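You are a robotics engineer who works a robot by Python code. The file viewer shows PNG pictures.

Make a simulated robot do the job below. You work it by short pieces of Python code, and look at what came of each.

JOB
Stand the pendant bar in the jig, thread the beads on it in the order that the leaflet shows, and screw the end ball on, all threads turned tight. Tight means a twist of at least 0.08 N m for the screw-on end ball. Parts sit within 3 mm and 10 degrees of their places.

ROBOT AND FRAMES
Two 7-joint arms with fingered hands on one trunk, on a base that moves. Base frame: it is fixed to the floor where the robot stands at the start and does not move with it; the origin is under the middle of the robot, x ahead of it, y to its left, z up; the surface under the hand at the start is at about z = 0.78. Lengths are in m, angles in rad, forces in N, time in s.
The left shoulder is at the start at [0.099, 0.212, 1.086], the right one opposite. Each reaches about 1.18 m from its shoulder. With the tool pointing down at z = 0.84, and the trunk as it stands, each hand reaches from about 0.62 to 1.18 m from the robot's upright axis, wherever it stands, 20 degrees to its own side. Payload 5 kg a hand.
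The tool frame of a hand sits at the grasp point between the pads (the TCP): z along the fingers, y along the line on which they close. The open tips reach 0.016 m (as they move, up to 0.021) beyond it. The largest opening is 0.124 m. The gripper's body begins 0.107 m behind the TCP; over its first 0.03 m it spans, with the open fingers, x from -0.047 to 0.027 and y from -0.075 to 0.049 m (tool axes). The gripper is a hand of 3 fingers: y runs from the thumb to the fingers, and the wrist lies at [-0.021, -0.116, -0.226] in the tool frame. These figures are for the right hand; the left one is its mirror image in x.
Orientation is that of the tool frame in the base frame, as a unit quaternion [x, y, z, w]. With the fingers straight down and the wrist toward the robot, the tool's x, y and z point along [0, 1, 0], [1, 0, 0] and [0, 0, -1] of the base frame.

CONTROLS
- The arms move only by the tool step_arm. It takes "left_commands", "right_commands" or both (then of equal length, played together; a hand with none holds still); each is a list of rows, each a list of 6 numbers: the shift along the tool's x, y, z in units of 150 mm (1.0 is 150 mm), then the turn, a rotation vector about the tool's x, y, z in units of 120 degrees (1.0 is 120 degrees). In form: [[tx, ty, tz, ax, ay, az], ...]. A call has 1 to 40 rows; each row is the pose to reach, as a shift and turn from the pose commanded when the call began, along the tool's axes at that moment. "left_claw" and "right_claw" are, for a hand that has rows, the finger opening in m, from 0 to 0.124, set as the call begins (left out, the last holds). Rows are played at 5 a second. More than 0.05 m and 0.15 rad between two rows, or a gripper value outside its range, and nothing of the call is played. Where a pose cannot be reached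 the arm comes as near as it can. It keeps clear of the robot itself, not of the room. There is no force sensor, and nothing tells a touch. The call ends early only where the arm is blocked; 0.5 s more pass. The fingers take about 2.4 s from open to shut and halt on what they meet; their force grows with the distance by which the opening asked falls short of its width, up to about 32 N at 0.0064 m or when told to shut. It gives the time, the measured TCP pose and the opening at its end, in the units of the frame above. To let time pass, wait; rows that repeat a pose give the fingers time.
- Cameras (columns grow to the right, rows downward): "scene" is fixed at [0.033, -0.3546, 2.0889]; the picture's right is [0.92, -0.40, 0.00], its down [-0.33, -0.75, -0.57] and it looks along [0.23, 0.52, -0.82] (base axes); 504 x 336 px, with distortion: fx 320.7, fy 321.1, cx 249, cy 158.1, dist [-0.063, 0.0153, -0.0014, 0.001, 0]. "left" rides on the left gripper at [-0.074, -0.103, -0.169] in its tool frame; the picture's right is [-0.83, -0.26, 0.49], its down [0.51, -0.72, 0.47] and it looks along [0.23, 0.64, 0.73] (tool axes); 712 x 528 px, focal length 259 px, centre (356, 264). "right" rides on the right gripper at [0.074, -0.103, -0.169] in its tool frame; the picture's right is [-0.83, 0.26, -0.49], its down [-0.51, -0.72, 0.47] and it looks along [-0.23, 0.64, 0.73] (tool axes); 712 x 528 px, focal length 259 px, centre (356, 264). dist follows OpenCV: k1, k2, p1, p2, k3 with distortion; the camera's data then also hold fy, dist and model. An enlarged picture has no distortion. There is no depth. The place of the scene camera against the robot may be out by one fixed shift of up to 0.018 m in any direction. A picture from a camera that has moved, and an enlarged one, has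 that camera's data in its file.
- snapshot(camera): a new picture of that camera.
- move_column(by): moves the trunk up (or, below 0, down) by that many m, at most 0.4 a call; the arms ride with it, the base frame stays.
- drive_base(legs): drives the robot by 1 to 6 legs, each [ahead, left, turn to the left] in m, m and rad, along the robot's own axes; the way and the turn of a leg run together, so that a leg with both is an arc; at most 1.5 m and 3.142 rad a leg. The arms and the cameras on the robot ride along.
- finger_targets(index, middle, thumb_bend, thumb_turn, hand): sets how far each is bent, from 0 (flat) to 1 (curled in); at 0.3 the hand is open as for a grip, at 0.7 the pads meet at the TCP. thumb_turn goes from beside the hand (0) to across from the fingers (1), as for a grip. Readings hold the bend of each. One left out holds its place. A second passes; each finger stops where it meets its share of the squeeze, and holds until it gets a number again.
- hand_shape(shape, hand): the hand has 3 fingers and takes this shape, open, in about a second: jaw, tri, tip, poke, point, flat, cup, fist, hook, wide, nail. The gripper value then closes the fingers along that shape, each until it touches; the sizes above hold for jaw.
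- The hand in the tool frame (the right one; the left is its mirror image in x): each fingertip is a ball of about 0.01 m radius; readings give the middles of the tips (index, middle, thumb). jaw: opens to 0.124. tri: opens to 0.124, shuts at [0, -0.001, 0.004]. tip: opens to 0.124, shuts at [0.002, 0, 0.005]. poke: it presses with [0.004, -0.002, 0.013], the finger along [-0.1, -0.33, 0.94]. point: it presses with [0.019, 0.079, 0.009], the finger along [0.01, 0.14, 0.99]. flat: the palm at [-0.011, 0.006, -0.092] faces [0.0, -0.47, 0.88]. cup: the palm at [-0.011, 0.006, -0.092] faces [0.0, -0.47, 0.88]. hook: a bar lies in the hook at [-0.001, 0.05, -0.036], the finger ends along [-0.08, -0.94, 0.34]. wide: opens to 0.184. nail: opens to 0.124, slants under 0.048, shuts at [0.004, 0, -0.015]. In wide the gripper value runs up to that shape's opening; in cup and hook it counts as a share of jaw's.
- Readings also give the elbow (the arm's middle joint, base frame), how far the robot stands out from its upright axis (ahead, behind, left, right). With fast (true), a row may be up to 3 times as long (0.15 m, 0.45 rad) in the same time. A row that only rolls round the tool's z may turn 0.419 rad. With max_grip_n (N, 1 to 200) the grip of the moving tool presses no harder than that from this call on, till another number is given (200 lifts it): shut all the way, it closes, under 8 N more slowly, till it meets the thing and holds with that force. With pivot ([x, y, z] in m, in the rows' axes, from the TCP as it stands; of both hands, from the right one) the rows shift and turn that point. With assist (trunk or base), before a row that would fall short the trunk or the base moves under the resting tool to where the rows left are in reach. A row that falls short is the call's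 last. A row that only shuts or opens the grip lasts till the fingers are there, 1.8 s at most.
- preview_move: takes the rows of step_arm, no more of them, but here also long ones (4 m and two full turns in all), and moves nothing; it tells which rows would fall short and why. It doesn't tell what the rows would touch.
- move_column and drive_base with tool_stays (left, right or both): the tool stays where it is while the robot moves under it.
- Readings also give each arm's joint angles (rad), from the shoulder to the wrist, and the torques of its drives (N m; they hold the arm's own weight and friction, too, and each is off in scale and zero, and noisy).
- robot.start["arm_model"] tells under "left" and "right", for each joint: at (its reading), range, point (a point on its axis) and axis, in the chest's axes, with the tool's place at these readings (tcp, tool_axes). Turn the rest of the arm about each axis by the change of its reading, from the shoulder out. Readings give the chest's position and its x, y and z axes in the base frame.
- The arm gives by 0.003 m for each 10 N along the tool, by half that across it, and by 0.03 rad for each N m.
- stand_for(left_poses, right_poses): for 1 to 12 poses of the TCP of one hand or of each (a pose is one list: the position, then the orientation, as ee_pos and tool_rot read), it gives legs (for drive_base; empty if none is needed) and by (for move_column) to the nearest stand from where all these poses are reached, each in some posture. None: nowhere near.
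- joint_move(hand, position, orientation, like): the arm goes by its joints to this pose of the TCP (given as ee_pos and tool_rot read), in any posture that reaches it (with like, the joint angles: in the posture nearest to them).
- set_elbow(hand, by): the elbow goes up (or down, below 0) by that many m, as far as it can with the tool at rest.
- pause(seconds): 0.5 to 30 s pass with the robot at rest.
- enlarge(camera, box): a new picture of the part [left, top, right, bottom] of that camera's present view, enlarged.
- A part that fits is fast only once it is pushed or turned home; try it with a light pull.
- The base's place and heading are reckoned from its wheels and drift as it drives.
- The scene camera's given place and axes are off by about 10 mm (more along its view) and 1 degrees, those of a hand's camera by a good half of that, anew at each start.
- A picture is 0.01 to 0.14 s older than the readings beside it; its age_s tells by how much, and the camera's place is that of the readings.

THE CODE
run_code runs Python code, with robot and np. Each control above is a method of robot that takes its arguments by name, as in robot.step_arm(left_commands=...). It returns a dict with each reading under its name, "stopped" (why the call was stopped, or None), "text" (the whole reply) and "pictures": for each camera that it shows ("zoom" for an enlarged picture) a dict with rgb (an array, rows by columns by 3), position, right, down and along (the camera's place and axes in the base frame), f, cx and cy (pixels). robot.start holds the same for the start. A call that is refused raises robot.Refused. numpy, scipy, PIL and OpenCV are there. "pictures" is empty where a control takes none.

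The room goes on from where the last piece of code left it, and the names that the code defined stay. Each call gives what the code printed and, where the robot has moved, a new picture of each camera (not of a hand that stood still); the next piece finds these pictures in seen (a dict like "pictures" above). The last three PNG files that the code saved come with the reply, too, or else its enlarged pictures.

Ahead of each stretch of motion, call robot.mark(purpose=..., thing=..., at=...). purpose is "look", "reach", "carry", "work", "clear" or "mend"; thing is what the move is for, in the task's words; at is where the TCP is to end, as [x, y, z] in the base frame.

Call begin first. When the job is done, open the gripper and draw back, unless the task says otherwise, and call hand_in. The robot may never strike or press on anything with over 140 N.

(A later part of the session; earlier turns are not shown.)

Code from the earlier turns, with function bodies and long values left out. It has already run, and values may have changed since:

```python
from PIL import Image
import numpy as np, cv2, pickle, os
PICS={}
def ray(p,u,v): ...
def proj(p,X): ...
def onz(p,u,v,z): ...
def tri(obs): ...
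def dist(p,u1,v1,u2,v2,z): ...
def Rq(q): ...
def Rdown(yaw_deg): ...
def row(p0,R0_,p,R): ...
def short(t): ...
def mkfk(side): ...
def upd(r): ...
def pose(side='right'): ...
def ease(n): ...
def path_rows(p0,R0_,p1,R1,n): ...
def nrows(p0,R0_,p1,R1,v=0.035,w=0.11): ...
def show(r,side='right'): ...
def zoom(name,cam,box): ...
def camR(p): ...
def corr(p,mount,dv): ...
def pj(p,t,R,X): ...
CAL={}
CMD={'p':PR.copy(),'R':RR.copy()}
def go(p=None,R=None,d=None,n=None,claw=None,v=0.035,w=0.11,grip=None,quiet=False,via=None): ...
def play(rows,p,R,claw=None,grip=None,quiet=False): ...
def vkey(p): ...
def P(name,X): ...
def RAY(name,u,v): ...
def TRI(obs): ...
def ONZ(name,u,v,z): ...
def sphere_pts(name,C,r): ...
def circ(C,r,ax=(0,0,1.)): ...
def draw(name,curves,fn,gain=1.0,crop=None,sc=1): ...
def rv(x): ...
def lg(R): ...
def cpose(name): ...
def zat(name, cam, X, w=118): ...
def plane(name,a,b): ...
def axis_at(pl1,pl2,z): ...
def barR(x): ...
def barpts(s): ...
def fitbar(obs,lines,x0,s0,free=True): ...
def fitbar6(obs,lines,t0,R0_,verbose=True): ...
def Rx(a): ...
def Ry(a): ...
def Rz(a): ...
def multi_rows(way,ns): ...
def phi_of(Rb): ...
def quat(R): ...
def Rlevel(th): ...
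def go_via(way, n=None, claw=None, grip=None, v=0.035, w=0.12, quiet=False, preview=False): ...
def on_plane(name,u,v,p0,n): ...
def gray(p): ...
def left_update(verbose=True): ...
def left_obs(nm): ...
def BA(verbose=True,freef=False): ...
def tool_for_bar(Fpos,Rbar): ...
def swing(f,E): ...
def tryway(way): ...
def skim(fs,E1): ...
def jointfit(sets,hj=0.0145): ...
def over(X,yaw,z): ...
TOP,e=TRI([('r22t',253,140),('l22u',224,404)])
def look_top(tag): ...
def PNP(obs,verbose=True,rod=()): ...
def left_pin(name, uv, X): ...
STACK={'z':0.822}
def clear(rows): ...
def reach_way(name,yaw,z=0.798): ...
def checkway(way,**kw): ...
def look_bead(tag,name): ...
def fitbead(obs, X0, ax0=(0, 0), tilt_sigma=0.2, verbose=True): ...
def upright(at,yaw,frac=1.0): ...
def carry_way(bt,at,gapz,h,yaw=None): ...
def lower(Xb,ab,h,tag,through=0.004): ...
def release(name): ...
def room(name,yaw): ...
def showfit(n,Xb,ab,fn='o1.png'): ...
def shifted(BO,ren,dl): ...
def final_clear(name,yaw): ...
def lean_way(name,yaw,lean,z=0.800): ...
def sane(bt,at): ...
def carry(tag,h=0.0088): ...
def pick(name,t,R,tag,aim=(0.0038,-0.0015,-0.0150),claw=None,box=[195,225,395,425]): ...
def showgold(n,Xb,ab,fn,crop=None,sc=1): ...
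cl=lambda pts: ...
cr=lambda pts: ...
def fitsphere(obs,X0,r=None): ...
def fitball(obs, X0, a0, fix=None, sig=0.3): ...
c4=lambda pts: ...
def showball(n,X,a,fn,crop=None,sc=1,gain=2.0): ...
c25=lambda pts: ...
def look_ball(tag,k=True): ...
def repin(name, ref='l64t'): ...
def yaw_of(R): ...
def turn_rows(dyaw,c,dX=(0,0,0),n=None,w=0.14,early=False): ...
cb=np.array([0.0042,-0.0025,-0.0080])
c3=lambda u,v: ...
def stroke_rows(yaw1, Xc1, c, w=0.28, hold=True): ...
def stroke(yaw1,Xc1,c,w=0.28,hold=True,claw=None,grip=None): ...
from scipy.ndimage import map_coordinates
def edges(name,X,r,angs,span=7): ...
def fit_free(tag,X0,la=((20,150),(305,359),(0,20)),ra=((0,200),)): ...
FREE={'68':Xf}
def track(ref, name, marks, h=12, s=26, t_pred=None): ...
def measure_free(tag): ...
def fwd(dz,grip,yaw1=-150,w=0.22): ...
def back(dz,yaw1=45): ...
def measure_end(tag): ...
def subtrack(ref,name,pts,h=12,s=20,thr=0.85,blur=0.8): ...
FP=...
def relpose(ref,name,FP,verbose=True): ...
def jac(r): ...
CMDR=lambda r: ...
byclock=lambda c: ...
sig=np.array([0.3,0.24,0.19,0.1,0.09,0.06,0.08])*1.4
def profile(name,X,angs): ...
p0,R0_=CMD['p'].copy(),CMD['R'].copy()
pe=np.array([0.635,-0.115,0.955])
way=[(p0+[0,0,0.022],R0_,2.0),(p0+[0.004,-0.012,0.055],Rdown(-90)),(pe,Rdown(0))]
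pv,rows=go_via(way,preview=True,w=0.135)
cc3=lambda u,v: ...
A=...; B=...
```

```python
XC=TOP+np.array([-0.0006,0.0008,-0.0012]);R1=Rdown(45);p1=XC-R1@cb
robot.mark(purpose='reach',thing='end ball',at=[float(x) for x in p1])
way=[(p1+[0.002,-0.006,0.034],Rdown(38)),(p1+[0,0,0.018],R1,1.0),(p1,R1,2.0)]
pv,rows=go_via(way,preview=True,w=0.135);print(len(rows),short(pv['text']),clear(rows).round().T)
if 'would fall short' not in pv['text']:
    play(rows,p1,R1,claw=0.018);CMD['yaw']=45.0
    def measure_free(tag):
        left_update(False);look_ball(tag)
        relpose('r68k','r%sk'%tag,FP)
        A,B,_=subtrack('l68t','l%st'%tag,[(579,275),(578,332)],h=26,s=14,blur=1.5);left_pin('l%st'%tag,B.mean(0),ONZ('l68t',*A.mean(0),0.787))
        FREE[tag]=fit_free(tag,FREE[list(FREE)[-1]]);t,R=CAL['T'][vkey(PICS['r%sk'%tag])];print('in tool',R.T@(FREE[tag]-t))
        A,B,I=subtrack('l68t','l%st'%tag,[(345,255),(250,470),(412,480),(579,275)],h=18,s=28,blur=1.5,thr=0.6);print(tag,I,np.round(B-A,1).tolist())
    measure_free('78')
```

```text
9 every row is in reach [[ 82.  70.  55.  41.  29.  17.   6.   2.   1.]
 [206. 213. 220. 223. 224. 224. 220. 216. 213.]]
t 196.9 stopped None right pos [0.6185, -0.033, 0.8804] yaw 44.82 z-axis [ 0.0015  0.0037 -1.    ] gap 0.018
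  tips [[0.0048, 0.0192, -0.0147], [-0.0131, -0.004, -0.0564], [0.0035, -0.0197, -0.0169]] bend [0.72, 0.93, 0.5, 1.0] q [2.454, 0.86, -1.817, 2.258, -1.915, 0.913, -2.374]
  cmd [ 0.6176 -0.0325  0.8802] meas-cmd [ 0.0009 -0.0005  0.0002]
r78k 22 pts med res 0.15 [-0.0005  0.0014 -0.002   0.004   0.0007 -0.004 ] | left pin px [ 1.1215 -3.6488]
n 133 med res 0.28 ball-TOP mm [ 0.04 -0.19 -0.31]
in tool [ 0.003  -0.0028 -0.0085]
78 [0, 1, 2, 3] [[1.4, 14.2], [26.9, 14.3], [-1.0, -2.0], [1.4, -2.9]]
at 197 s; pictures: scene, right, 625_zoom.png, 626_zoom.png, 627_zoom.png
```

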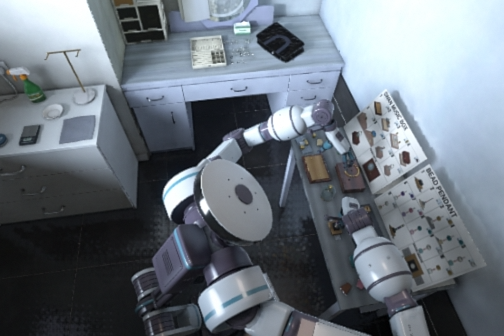

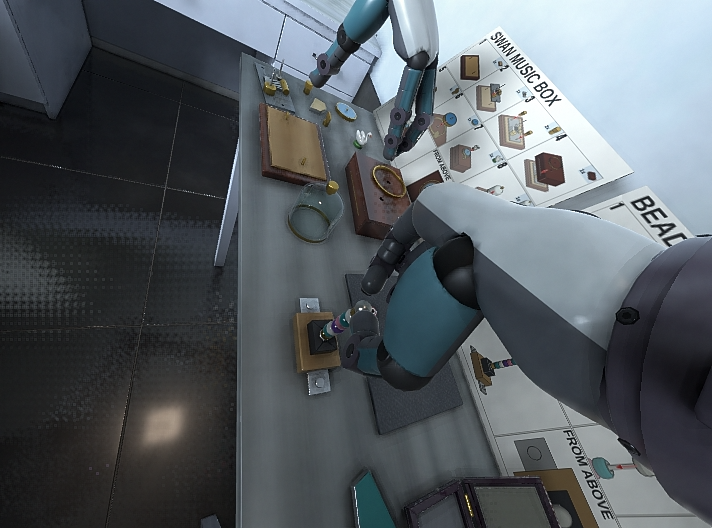

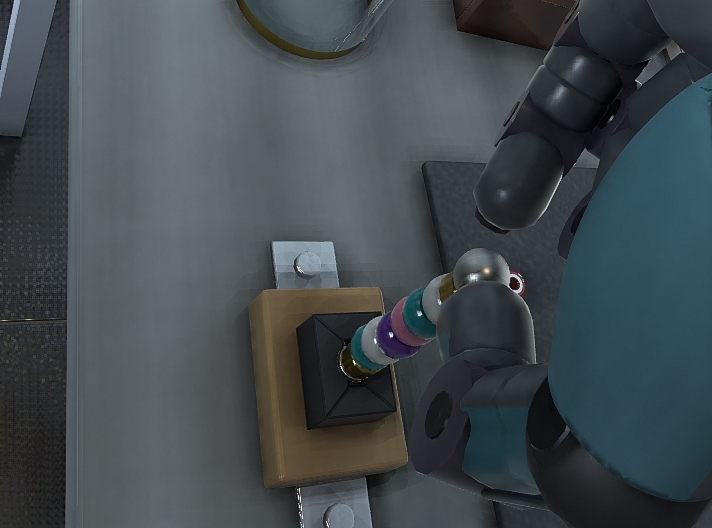

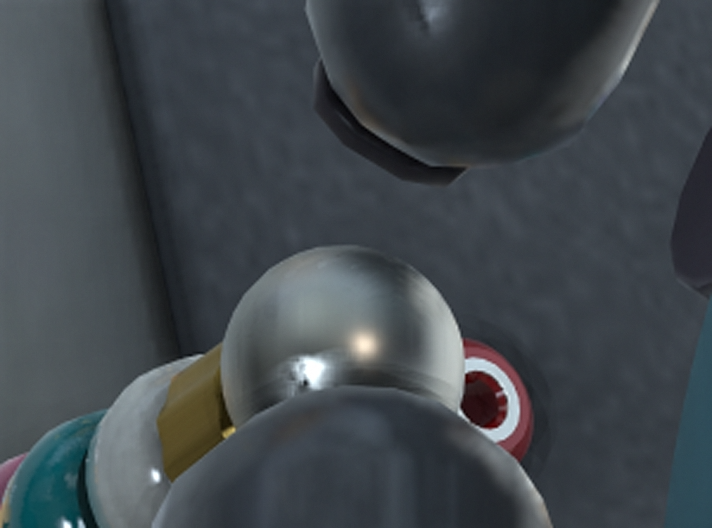

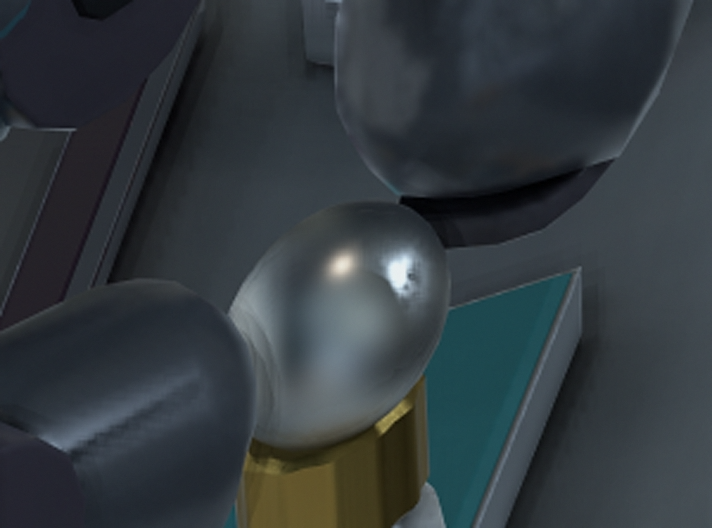

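```python
XC=TOP+np.array([-0.0005,0.0008,-0.0026])
robot.mark(purpose='work',thing='turn the end ball tight',at=[float(x) for x in XC-Rdown(-142.5)@cb])
r=stroke(-142.5,XC,cb,w=0.22,claw=0.0,grip=22)
left_update(False);look_ball('79')
```

```text
t 201.7 stopped None right pos [0.6081, -0.0305, 0.8797] yaw -142.72 z-axis [ 0.0036 -0.0018 -1.    ] gap 0.0042
  tips [[0.0071, 0.012, -0.0142], [-0.012, -0.0027, -0.0709], [0.0031, -0.015, -0.0153]] bend [0.75, 1.0, 0.5, 1.0] q [2.585, 0.319, -2.03, 1.742, -0.878, 1.738, 0.59]
  rows 18 cmd [ 0.6084 -0.0295  0.8788] meas-cmd [-0.0003 -0.001   0.0009] torques [39.29, 2.13, 12.42, -4.83, -0.03, 0.3, -0.07]
at 202 s; pictures: scene, right, 632_zoom.png, 633_zoom.png, 634_zoom.png
```

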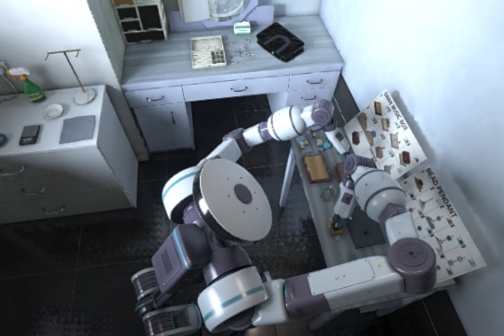

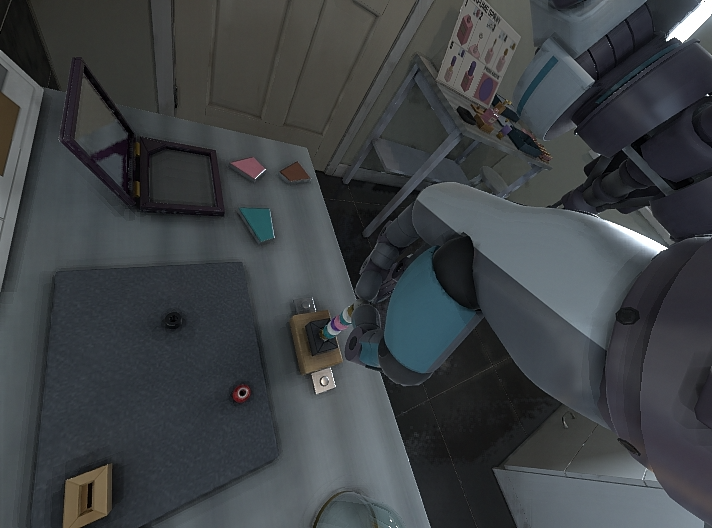

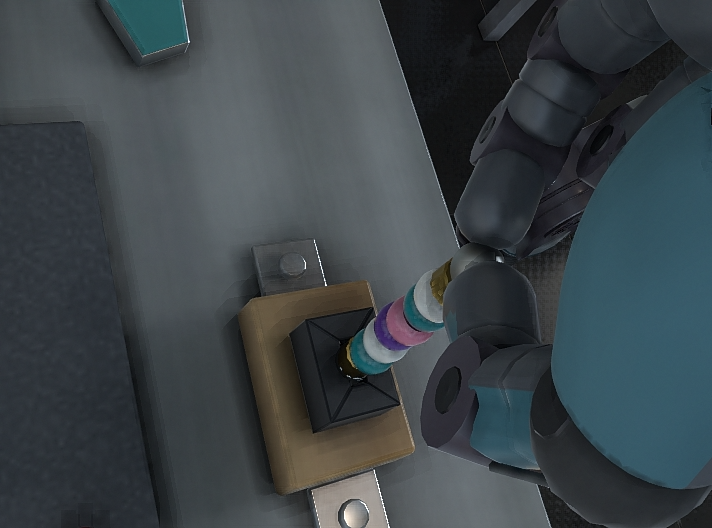

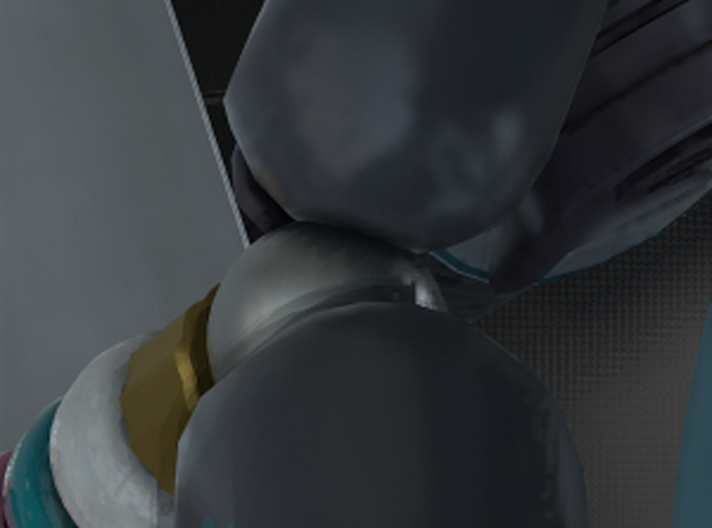

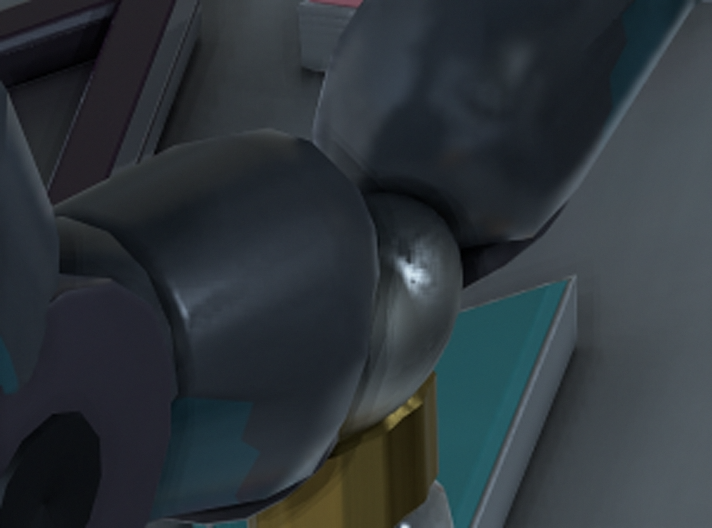

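```python
r=back(-0.0013)
measure_free('80')
```

```text
t 206.0 stopped None right pos [0.6189, -0.0338, 0.8808] yaw 44.72 z-axis [ 0.0071  0.0014 -1.    ] gap 0.019
  tips [[0.0045, 0.0189, -0.0145], [-0.0116, -0.0037, -0.0565], [0.0017, -0.0202, -0.0159]] bend [0.72, 0.93, 0.5, 1.0] q [2.615, 0.824, -2.007, 2.257, -1.908, 0.794, -2.32]
  rows 13 cmd [ 0.6177 -0.0325  0.8801] meas-cmd [ 0.0012 -0.0013  0.0007] torques [30.53, -3.11, 14.97, -2.7, -0.86, -1.35, -0.07]
r80k 21 pts med res 0.11 [-0.      0.0004 -0.0011  0.0048 -0.0018 -0.0041] | left pin px [-1.4339 -2.2497]
n 133 med res 0.24 ball-TOP mm [ 0.15 -0.51 -0.51]
in tool [ 0.0039 -0.003  -0.0071]
80 [0, 1, 2, 3] [[1.3, 19.4], [-1.7, 4.5], [-4.8, 5.5], [1.4, -0.3]]
at 206 s; pictures: scene, right, 639_zoom.png, 640_zoom.png, 641_zoom.png
```

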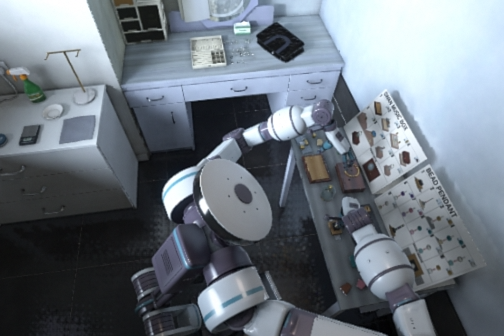

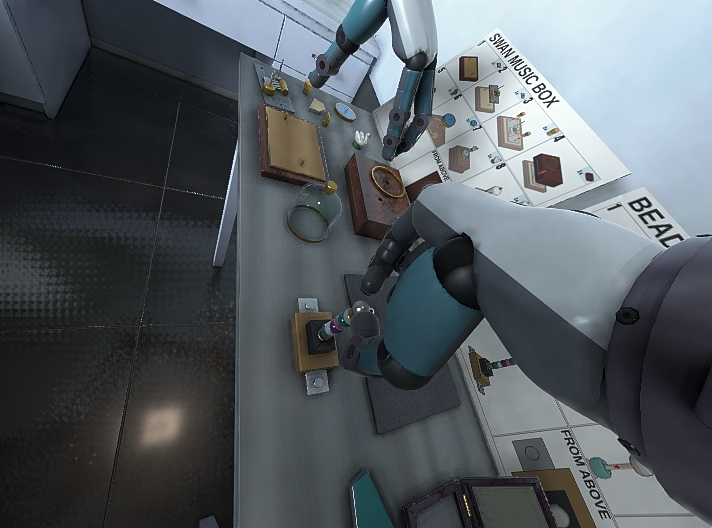

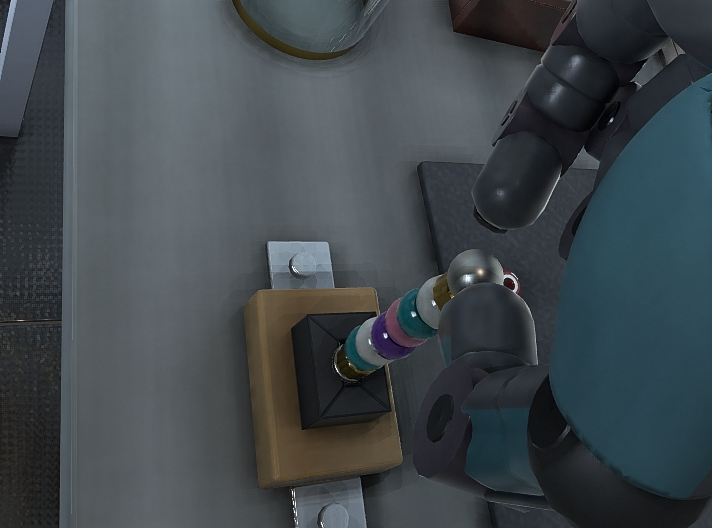

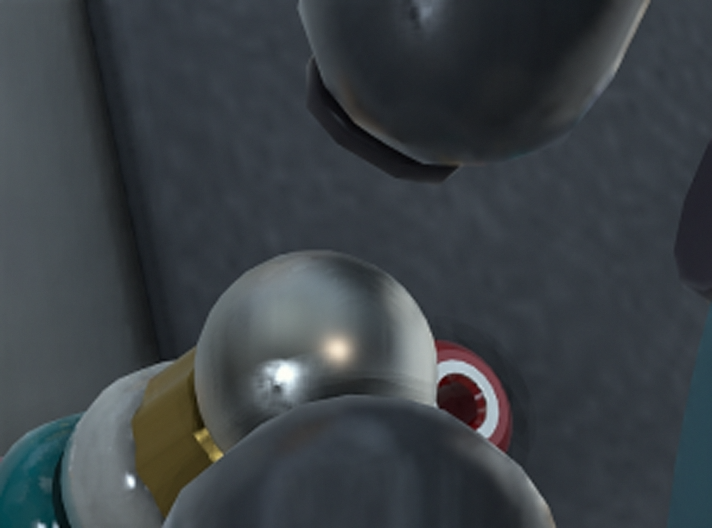

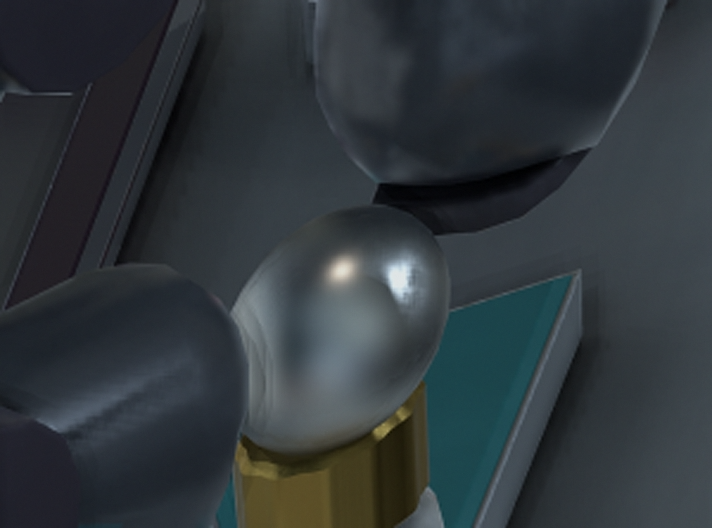

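```python
XC=TOP+np.array([-0.0005,0.0008,-0.0029])
robot.mark(purpose='work',thing='turn the end ball tight',at=[float(x) for x in XC-Rdown(-142.5)@cb])
r=stroke(-142.5,XC,cb,w=0.22,claw=0.0,grip=22)
left_update(False);look_ball('81');zoom('l81s','left',[460,40,600,160])
```

```text
t 210.9 stopped None right pos [0.6105, -0.0311, 0.8819] yaw -142.72 z-axis [ 0.0063 -0.0009 -1.    ] gap 0.0034
  tips [[0.0057, 0.0111, -0.0141], [-0.0127, -0.0032, -0.0696], [0.0034, -0.0149, -0.0157]] bend [0.75, 1.0, 0.5, 1.0] q [2.569, 0.326, -2.007, 1.742, -0.894, 1.756, 0.6]
  rows 18 cmd [ 0.6084 -0.0295  0.8785] meas-cmd [ 0.0021 -0.0016  0.0034] torques [36.25, 1.19, 11.78, -3.27, 0.71, -0.22, -0.38]
at 211 s; pictures: scene, right, 647_zoom.png, 648_zoom.png, 649_zoom.png
```

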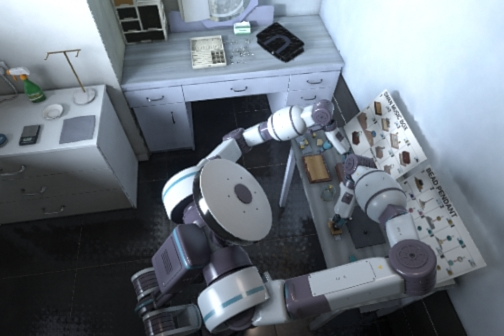

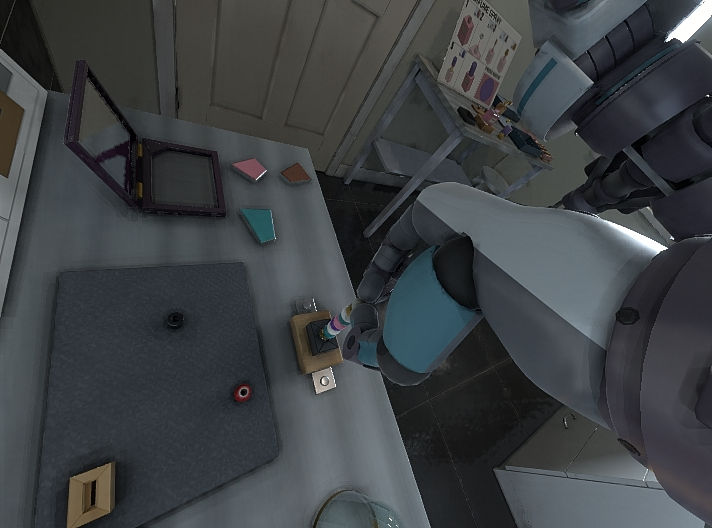

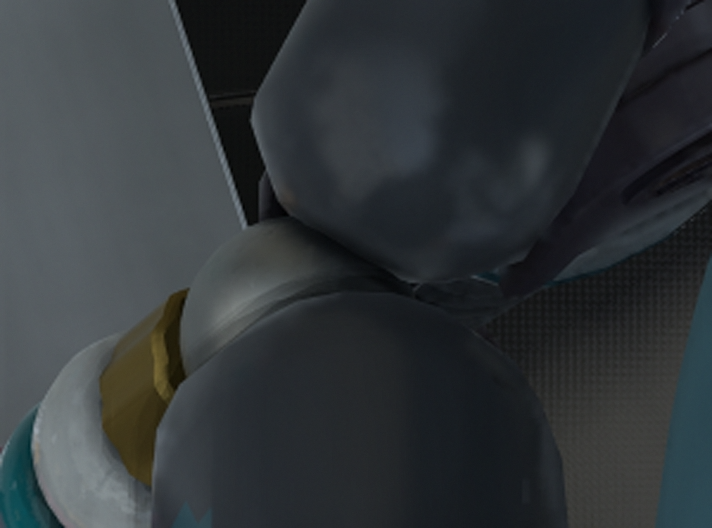

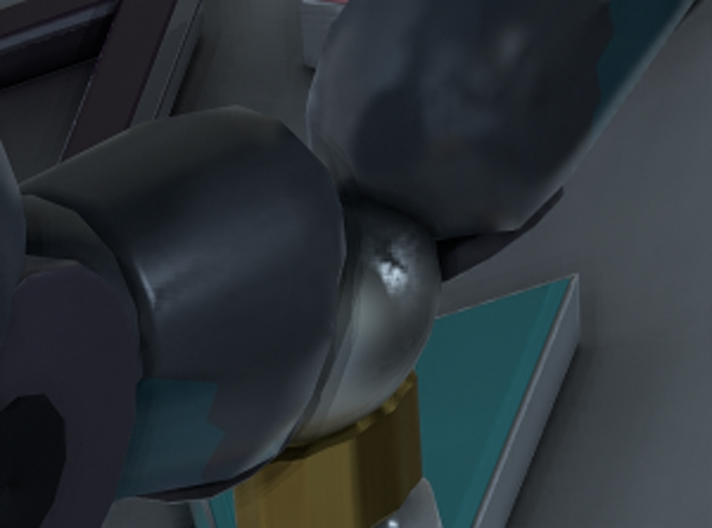

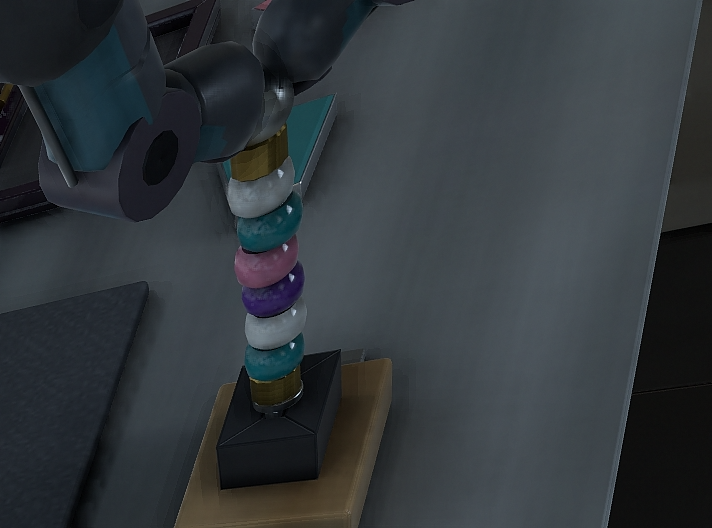

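```python
for a,b in ((201.7,210.9),(160.8,210.9),(169.7,210.9),(179.0,210.9),(160.8,201.7),(169.7,201.7)):
    ra,rb=byclock(a),byclock(b);J,tcp=jac(rb);d=np.array(rb['right_joint torques'])-ra['right_joint torques']
    A=J[:,[0,1,2,5]]/sig[:,None];x=np.linalg.lstsq(A,d/sig,rcond=None)[0];cov=np.linalg.inv(A.T@A)
    print(a,b,'F,tz applied',np.round(x,2),'+-',np.round(np.sqrt(np.diag(cov)),2),'res',np.round(d/sig-A@x,1))
```

```text
201.7 210.9 F,tz applied [-3.02  1.38 -3.85  0.04] +- [0.32 0.32 0.46 0.1 ] res [-1.   1.2  0.4 -0.5  0.9  0.1 -1.2]
160.8 210.9 F,tz applied [-1.2   2.37 -7.13  0.14] +- [0.32 0.32 0.46 0.1 ] res [ 0.6 -0.9 -1.1 -0.6  0.8  0.2 -0.5]
169.7 210.9 F,tz applied [-1.61  1.09 -7.16  0.08] +- [0.32 0.32 0.46 0.1 ] res [-0.5  0.3 -0.2 -0.7  1.   0.2 -1.1]
179.0 210.9 F,tz applied [-1.21  0.73 -4.36 -0.  ] +- [0.32 0.32 0.46 0.1 ] res [-0.2  1.9 -0.1 -0.4  1.2 -0.4 -1.8]
160.8 201.7 F,tz applied [ 1.82  0.95 -3.3   0.1 ] +- [0.32 0.32 0.46 0.1 ] res [ 1.7 -2.2 -1.5 -0.  -0.1  0.1  0.6]
169.7 201.7 F,tz applied [ 1.42 -0.32 -3.31  0.04] +- [0.32 0.32 0.46 0.1 ] res [ 0.5 -0.9 -0.6 -0.2  0.2  0.1  0.1]
at 211 s; pictures: none, as the robot has not moved
```

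```python
r=back(-0.0018)
measure_free('82')
Image.fromarray(np.hstack([(255*(PICS[n]['rgb'][170:528,200:480]/255.)**0.5).astype(np.uint8) for n in ('l72t','l74t','l78t','l80t','l82t')])).save('o1.png')
```

```text
t 215.0 stopped None right pos [0.6177, -0.0329, 0.8811] yaw 44.97 z-axis [ 0.0026  0.0011 -1.    ] gap 0.0189
  tips [[0.005, 0.0195, -0.014], [-0.0128, -0.0041, -0.0569], [0.0033, -0.02, -0.017]] bend [0.72, 0.93, 0.5, 1.0] q [2.604, 0.826, -1.993, 2.257, -1.901, 0.805, -2.33]
  rows 13 cmd [ 0.6177 -0.0325  0.8796] meas-cmd [-0.     -0.0004  0.0015] torques [32.52, -3.48, 14.21, -2.6, -0.81, -1.41, -0.02]
r82k 21 pts med res 0.09 [-0.0001 -0.     -0.0018  0.0039  0.0014 -0.0044] | left pin px [ 0.2476 -0.643 ]
n 134 med res 0.26 ball-TOP mm [ 0.05 -0.37 -0.86]
in tool [ 0.004  -0.0021 -0.0078]
82 [1, 2, 3] [[14.9, 25.9], [-12.9, 22.8], [-5.0, 3.9]]
at 215 s; pictures: scene, right, o1.png
```

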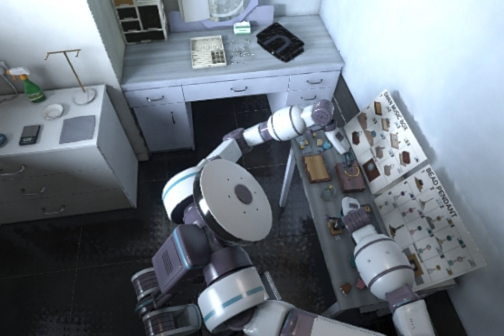

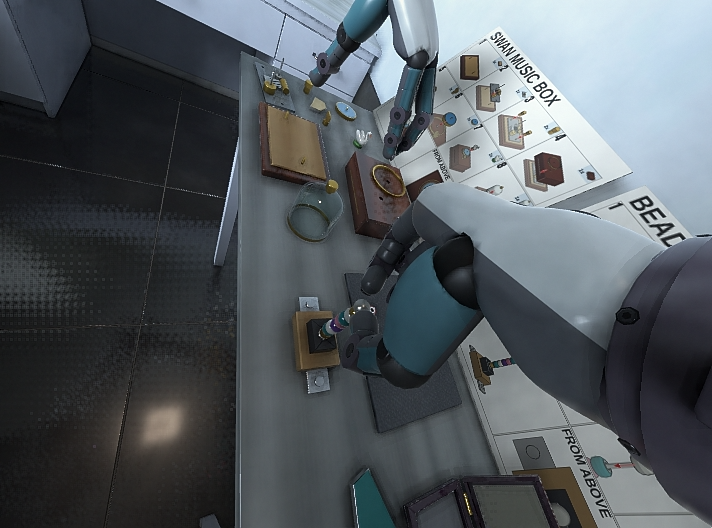

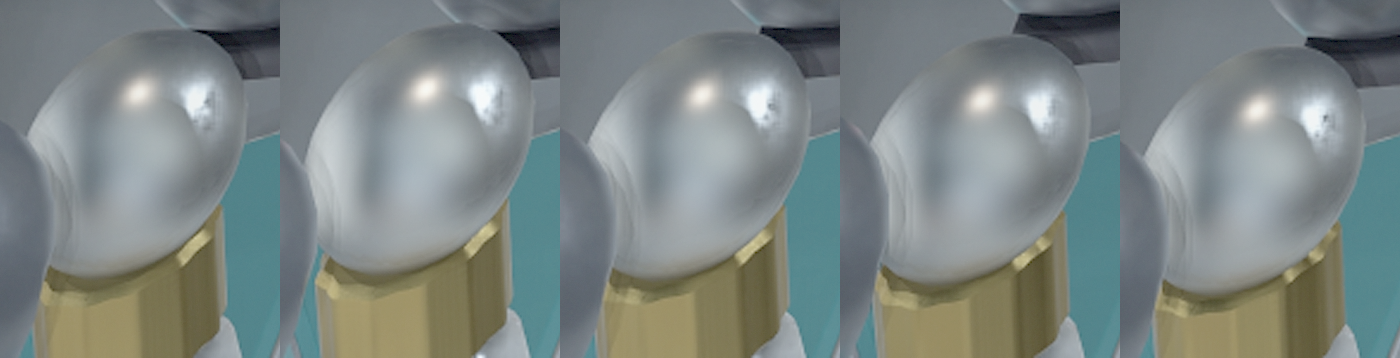

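```python
def cycle(tag,grip=22,yaw1=-142.5,press=0.0012):
    zb=(FREE[list(FREE)[-1]]-TOP)[2]
    XC=TOP+np.array([-0.0005,0.0008,zb-0.0010-press])
    robot.mark(purpose='work',thing='turn the end ball tight',at=[float(x) for x in XC-Rdown(yaw1)@cb])
    r=stroke(yaw1,XC,cb,w=0.22,claw=0.0,grip=grip)
    if r is None or r['stopped']: return
    look_ball(tag+'e',k=False)
    r=back(zb-0.0011)
    measure_free(tag)
    ts=list(FREE)[-4:];print([(k,np.round((FREE[k]-TOP)[2]*1000,2)) for k in ts])
    Image.fromarray(np.hstack([(255*(PICS['l%st'%n]['rgb'][170:528,200:480]/255.)**0.5).astype(np.uint8) for n in ts])).save('o1.png')
    Image.fromarray(np.hstack([(255*(PICS[n]['rgb'][100:528,100:600]/255.)**0.55).astype(np.uint8) for n in ('r%set'%tag,'l%set'%tag)])).save('o2.png')
cycle('84')
```

```text
t 219.5 stopped None right pos [0.6085, -0.0313, 0.8798] yaw -142.21 z-axis [ 0.0045 -0.0044 -1.    ] gap 0.0034
  tips [[0.0063, 0.0109, -0.0146], [-0.0121, -0.0031, -0.0703], [0.0008, -0.0146, -0.016]] bend [0.75, 1.0, 0.5, 1.0] q [2.555, 0.335, -1.983, 1.745, -0.906, 1.775, 0.611]
  rows 18 cmd [ 0.6084 -0.0295  0.8783] meas-cmd [ 0.0001 -0.0018  0.0015] torques [40.19, 2.43, 12.45, -4.45, -0.01, 0.45, 0.02]
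t 223.5 stopped None right pos [0.618, -0.0337, 0.8801] yaw 45.08 z-axis [ 0.0055 -0.0023 -1.    ] gap 0.0189
  tips [[0.0048, 0.0199, -0.0145], [-0.012, -0.0057, -0.0569], [0.0022, -0.02, -0.0162]] bend [0.72, 0.93, 0.5, 1.0] q [2.613, 0.819, -2.021, 2.257, -1.916, 0.785, -2.318]
  rows 13 cmd [ 0.6177 -0.0325  0.8794] meas-cmd [ 0.0003 -0.0012  0.0007] torques [32.28, -3.43, 14.88, -3.22, -0.67, -1.34, -0.05]
r84k 20 pts med res 0.13 [ 0.0002  0.0004 -0.0025 -0.0005  0.0003 -0.0025] | left pin px [ 0.0911 -2.615 ]
n 131 med res 0.14 ball-TOP mm [ 0.21 -0.27 -0.92]
in tool [ 0.0044 -0.0022 -0.0085]
84 [0, 1, 2, 3] [[4.0, 24.3], [13.3, 16.8], [7.9, 2.8], [2.6, -2.0]]
[('78', np.float64(-0.31)), ('80', np.float64(-0.51)), ('82', np.float64(-0.86)), ('84', np.float64(-0.92))]
at 223 s; pictures: scene, o1.png, o2.png
```

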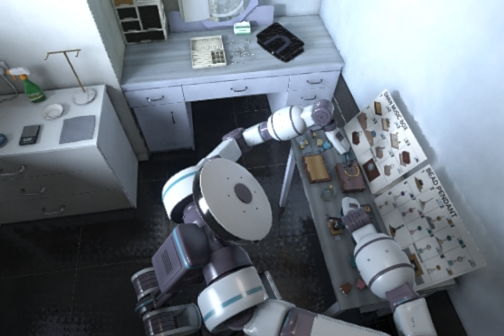

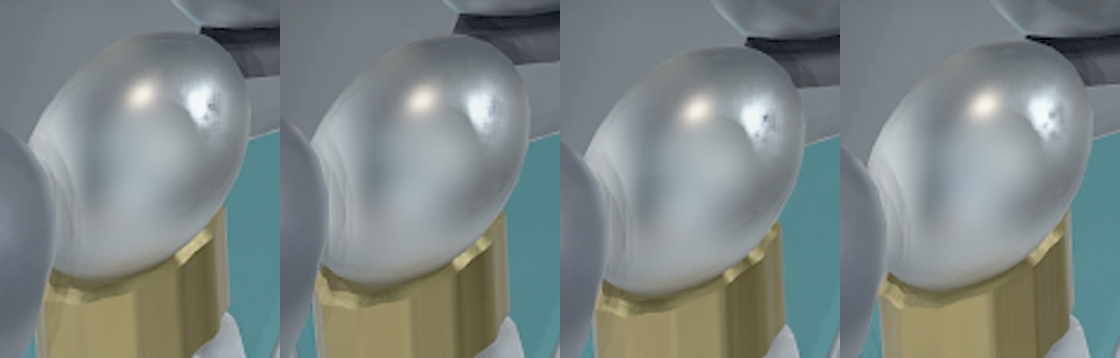

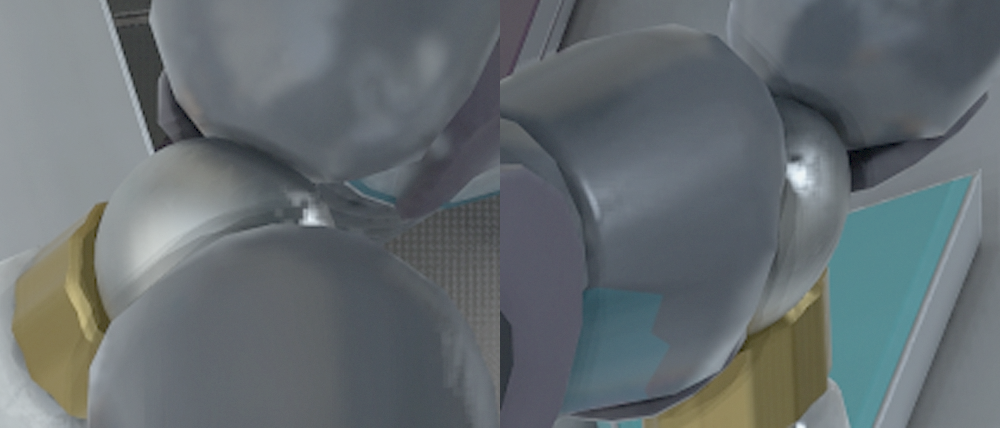

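```python
def fine_profile(name,X,lo,hi):
    from scipy.interpolate import CubicSpline
    c=P(name,sphere_pts(name,X,0.007));c[-1]=c[0];cc=P(name,X);im=cv2.GaussianBlur(PICS[name]['rgb'].astype(np.float32),(0,0),1.0).mean(2)
    cs=CubicSpline(np.linspace(0,1,len(c)),c,bc_type='periodic');u=np.linspace(0,1,720,endpoint=False);q=cs(u);tg=cs(u,1)
    a=np.degrees(np.arctan2(-(q[:,1]-cc[1]),q[:,0]-cc[0]))%360;out=[]
    for i in np.where((a>=lo)&(a<=hi))[0]:
        nn=np.array([tg[i,1],-tg[i,0]]);nn/=np.linalg.norm(nn)
        if nn@(q[i]-cc)<0: nn=-nn
        s=np.arange(-5,5.01,0.25);pts=q[i]+np.outer(s,nn);pr=map_coordinates(im,[pts[:,1],pts[:,0]],order=3)
        g=np.abs(np.gradient(pr))**3;out.append((a[i],(g*s).sum()/g.sum()))
    return np.array(sorted(out))
from scipy.ndimage import gaussian_filter1d
tags=('68','70','72','74','78','80','82','84');img=np.full((820,1300,3),255,np.uint8);PR={}
for k,tag in enumerate(tags):
    for j,(lo,hi,x0) in enumerate(((5,48,0),(85,160,480))):
        pr=fine_profile('r%st'%tag,FREE[tag],lo,hi);y=gaussian_filter1d(pr[:,1],2);y=y-np.polyval(np.polyfit(pr[:,0],y,2),pr[:,0]);PR[tag,j]=np.interp(np.arange(lo+1,hi-1,0.5),pr[:,0],y)
        cv2.polylines(img,[np.c_[x0+30+(pr[:,0]-lo)*10,60+k*100-y*60].astype(np.int32)],False,(0,0,0),1,cv2.LINE_AA)
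    cv2.putText(img,tag,(0,30+k*100),0,0.6,(255,0,0))
Image.fromarray(img).save('o1.png')
print(np.round(np.corrcoef([np.r_[PR[t_,0],PR[t_,1]] for t_ in tags]),2))
```

```text
[[1.   0.53 0.17 0.31 0.67 0.39 0.79 0.67]
 [0.53 1.   0.48 0.62 0.76 0.39 0.72 0.46]
 [0.17 0.48 1.   0.74 0.23 0.74 0.29 0.57]
 [0.31 0.62 0.74 1.   0.49 0.52 0.49 0.56]
 [0.67 0.76 0.23 0.49 1.   0.46 0.69 0.6 ]
 [0.39 0.39 0.74 0.52 0.46 1.   0.21 0.83]
 [0.79 0.72 0.29 0.49 0.69 0.21 1.   0.43]
 [0.67 0.46 0.57 0.56 0.6  0.83 0.43 1.  ]]
at 223 s; pictures: o1.png
```

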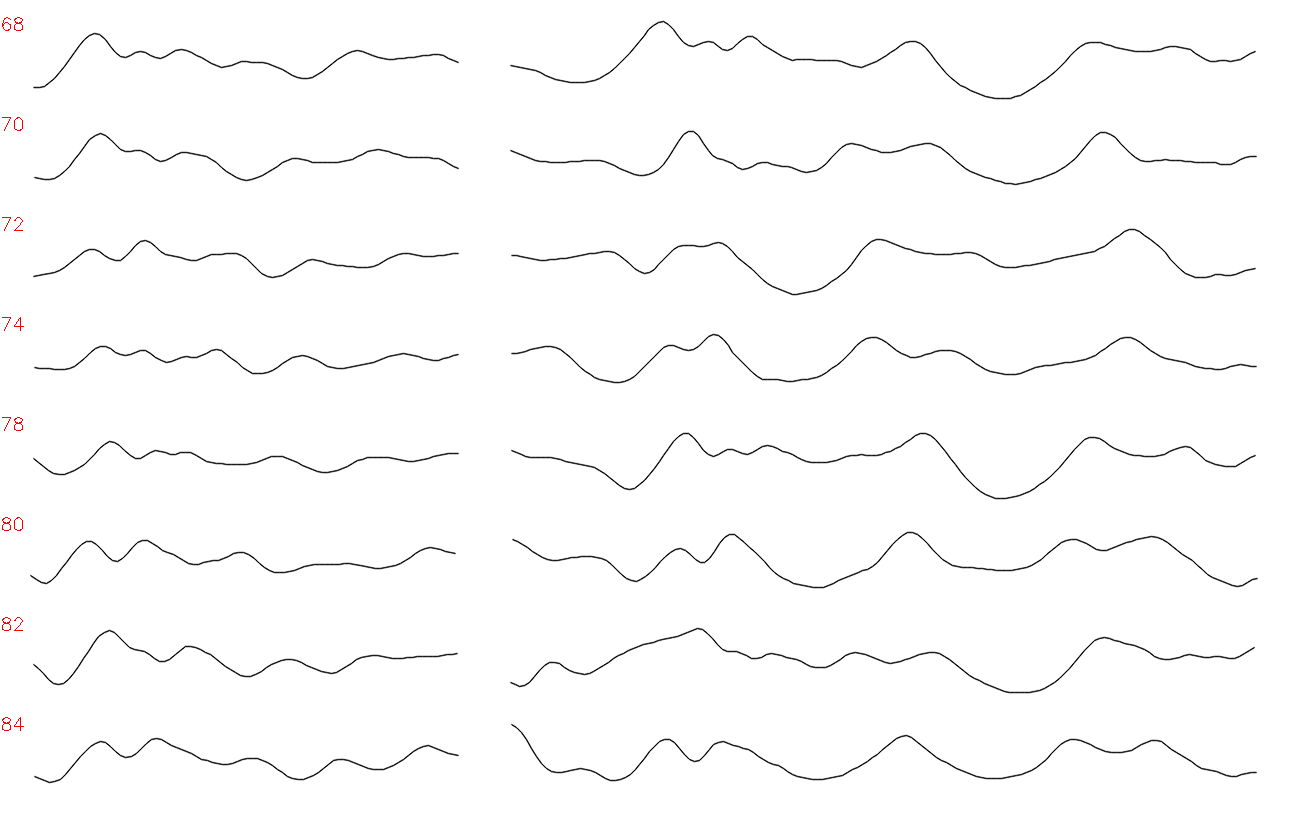

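```python
def facets(tags):
    img=np.full((100*len(tags)+20,1300,3),255,np.uint8)
    for k,tag in enumerate(tags):
        for j,(lo,hi,x0) in enumerate(((5,48,0),(85,160,480))):
            pr=fine_profile('r%st'%tag,FREE[tag],lo,hi);y=gaussian_filter1d(pr[:,1],2);y=y-np.polyval(np.polyfit(pr[:,0],y,2),pr[:,0]);PR[tag,j]=np.interp(np.arange(lo+1,hi-1,0.5),pr[:,0],y)
            cv2.polylines(img,[np.c_[x0+30+(pr[:,0]-lo)*10,60+k*100-y*60].astype(np.int32)],False,(0,0,0),1,cv2.LINE_AA)
        cv2.putText(img,tag,(0,30+k*100),0,0.6,(255,0,0))
    Image.fromarray(img).save('o3.png');print(np.round(np.corrcoef([np.r_[PR[t_,0],PR[t_,1]] for t_ in tags]),2))
cycle('86',grip=24)
facets(list(FREE)[-5:])
```

```text
t 228.2 stopped None right pos [0.6053, -0.0281, 0.8819] yaw -142.46 z-axis [ 0.0045  0.     -1.    ] gap 0.0002
  tips [[0.0067, 0.005, -0.0159], [-0.0126, -0.0034, -0.0708], [-0.0012, -0.0067, -0.0195]] bend [0.76, 1.0, 0.55, 1.0] q [2.553, 0.326, -2.0, 1.747, -0.901, 1.754, 0.604]
  rows 18 cmd [ 0.6084 -0.0295  0.8782] meas-cmd [-0.0031  0.0014  0.0037] torques [40.4, 6.39, 10.23, -8.86, -2.74, 0.98, 0.35]
t 234.6 stopped None right pos [0.6192, -0.0333, 0.8805] yaw 44.97 z-axis [ 0.0071  0.0014 -1.    ] gap 0.019
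  tips [[0.0053, 0.0192, -0.0142], [-0.0132, -0.0046, -0.0566], [0.0028, -0.0199, -0.0161]] bend [0.72, 0.93, 0.5, 1.0] q [2.592, 0.826, -2.0, 2.255, -1.922, 0.794, -2.321]
  rows 13 cmd [ 0.6177 -0.0325  0.8793] meas-cmd [ 0.0015 -0.0008  0.0012] torques [31.95, -3.5, 14.76, -2.88, -0.69, -1.35, -0.02]
r86k 21 pts med res 0.11 [ 0.      0.0007 -0.0027  0.0031 -0.0014 -0.0034] | left pin px [ 0.1869 -0.7963]
n 134 med res 0.13 ball-TOP mm [ 0.35 -0.22 -1.09]
in tool [ 0.0039 -0.0027 -0.0082]
86 [1, 2, 3] [[4.2, 17.0], [3.4, 10.4], [-0.2, 3.0]]
[('80', np.float64(-0.51)), ('82', np.float64(-0.86)), ('84', np.float64(-0.92)), ('86', np.float64(-1.09))]
[[1.   0.46 0.69 0.6  0.71]
 [0.46 1.   0.21 0.83 0.8 ]
 [0.69 0.21 1.   0.43 0.43]
 [0.6  0.83 0.43 1.   0.82]
 [0.71 0.8  0.43 0.82 1.  ]]
at 235 s; pictures: scene, o1.png, o2.png, o3.png
```

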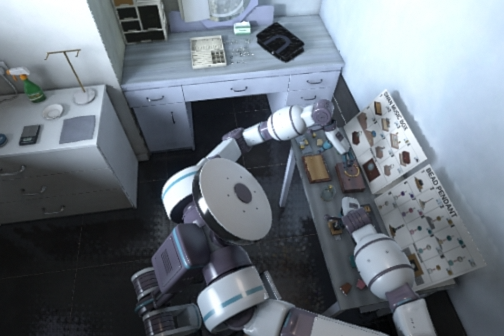

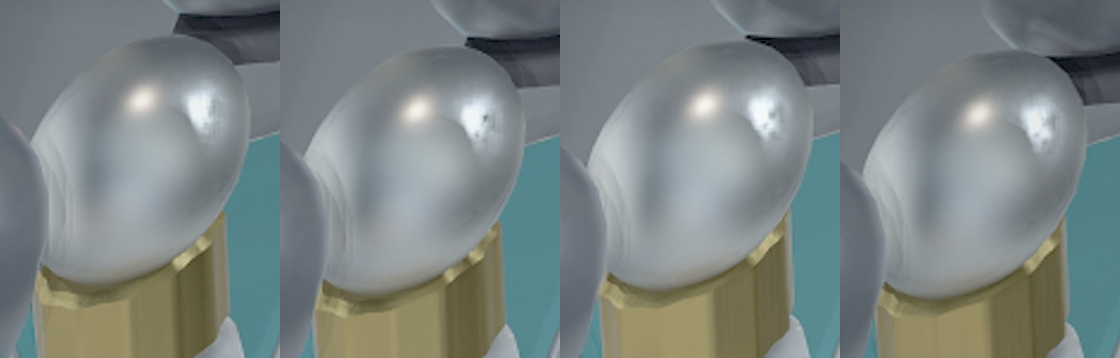

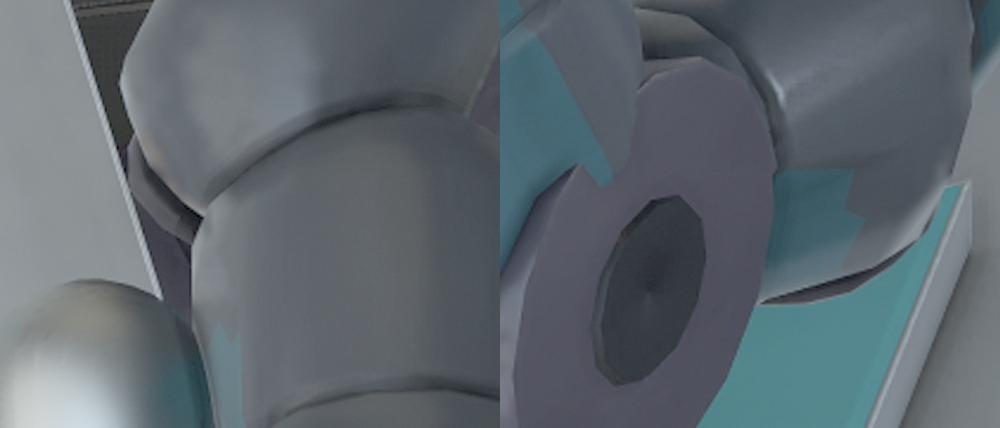

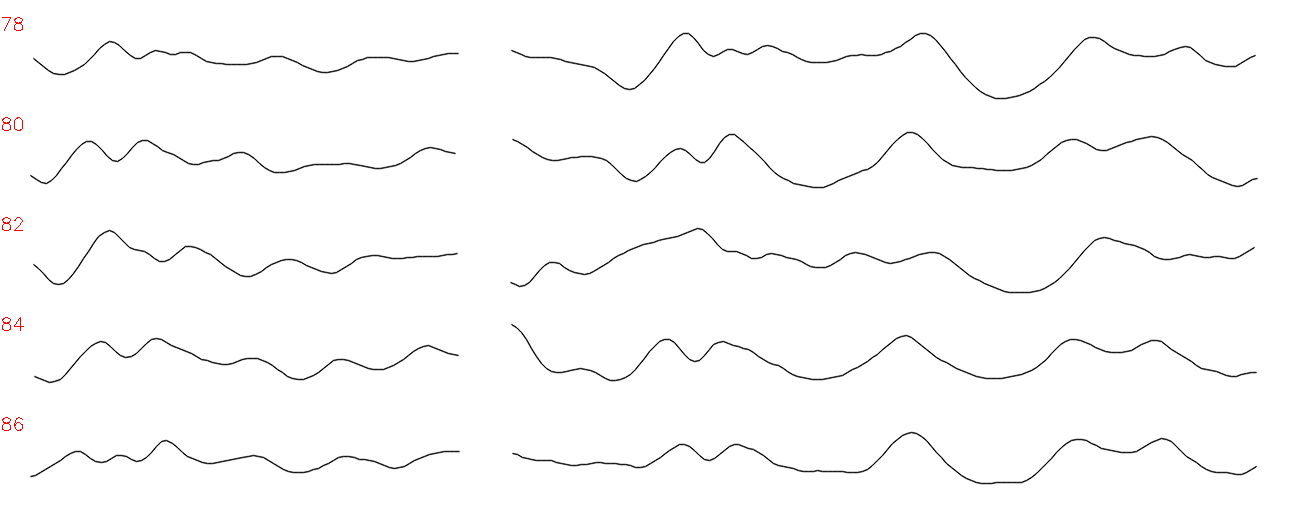

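```python
zoom('l86s','left',[460,40,600,160]);zoom('l86j','left',[495,105,555,150])
for a,b in ((201.7,228.2),(210.9,228.2),(201.7,219.5),(210.9,219.5),(169.7,219.5)):
    ra,rb=byclock(a),byclock(b);J,tcp=jac(rb);d=np.array(rb['right_joint torques'])-ra['right_joint torques']
    A=J[:,[0,1,2,5]]/sig[:,None];x=np.linalg.lstsq(A,d/sig,rcond=None)[0]
    print(a,b,'F,tz applied',np.round(x,2),'in tool',np.round(CMDR(rb).T@x[:3],1),'res',np.round(d/sig-A@x,1))
Image.fromarray(np.hstack([(255*(PICS[n]['rgb'][40:528,160:420]/255.)**0.5).astype(np.uint8) for n in ('l77s','l86s')])).resize((1040,976),Image.BICUBIC).save('o1.png')
draw('r86et',[],'o2.png',gain=1.8);draw('l86j',[],'o3.png',gain=2.2)
```

```text
201.7 228.2 F,tz applied [ 9.72 -6.02 -0.86 -0.1 ] in tool [10.7 -4.   0.9] res [-1.1  0.4  0.8 -0.1 -0.1  0.2  0. ]
210.9 228.2 F,tz applied [12.78 -7.39  2.96 -0.14] in tool [13.6 -5.6 -3. ] res [-0.1 -0.9  0.4  0.4 -0.9  0.2  1.2]
201.7 219.5 F,tz applied [-0.67 -0.45  0.72  0.02] in tool [-0.   0.8 -0.7] res [ 1.6  0.6 -0.2  1.1 -1.  -0.7  0.7]
210.9 219.5 F,tz applied [ 2.41 -1.83  4.51 -0.03] in tool [ 2.9 -0.8 -4.5] res [ 2.7 -0.7 -0.7  1.6 -1.8 -0.8  1.8]
169.7 219.5 F,tz applied [ 0.73 -0.72 -2.61  0.06] in tool [ 1.  -0.1  2.6] res [ 2.1 -0.3 -0.8  1.  -0.8 -0.6  0.8]
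at 235 s; pictures: o1.png, o2.png, o3.png
```

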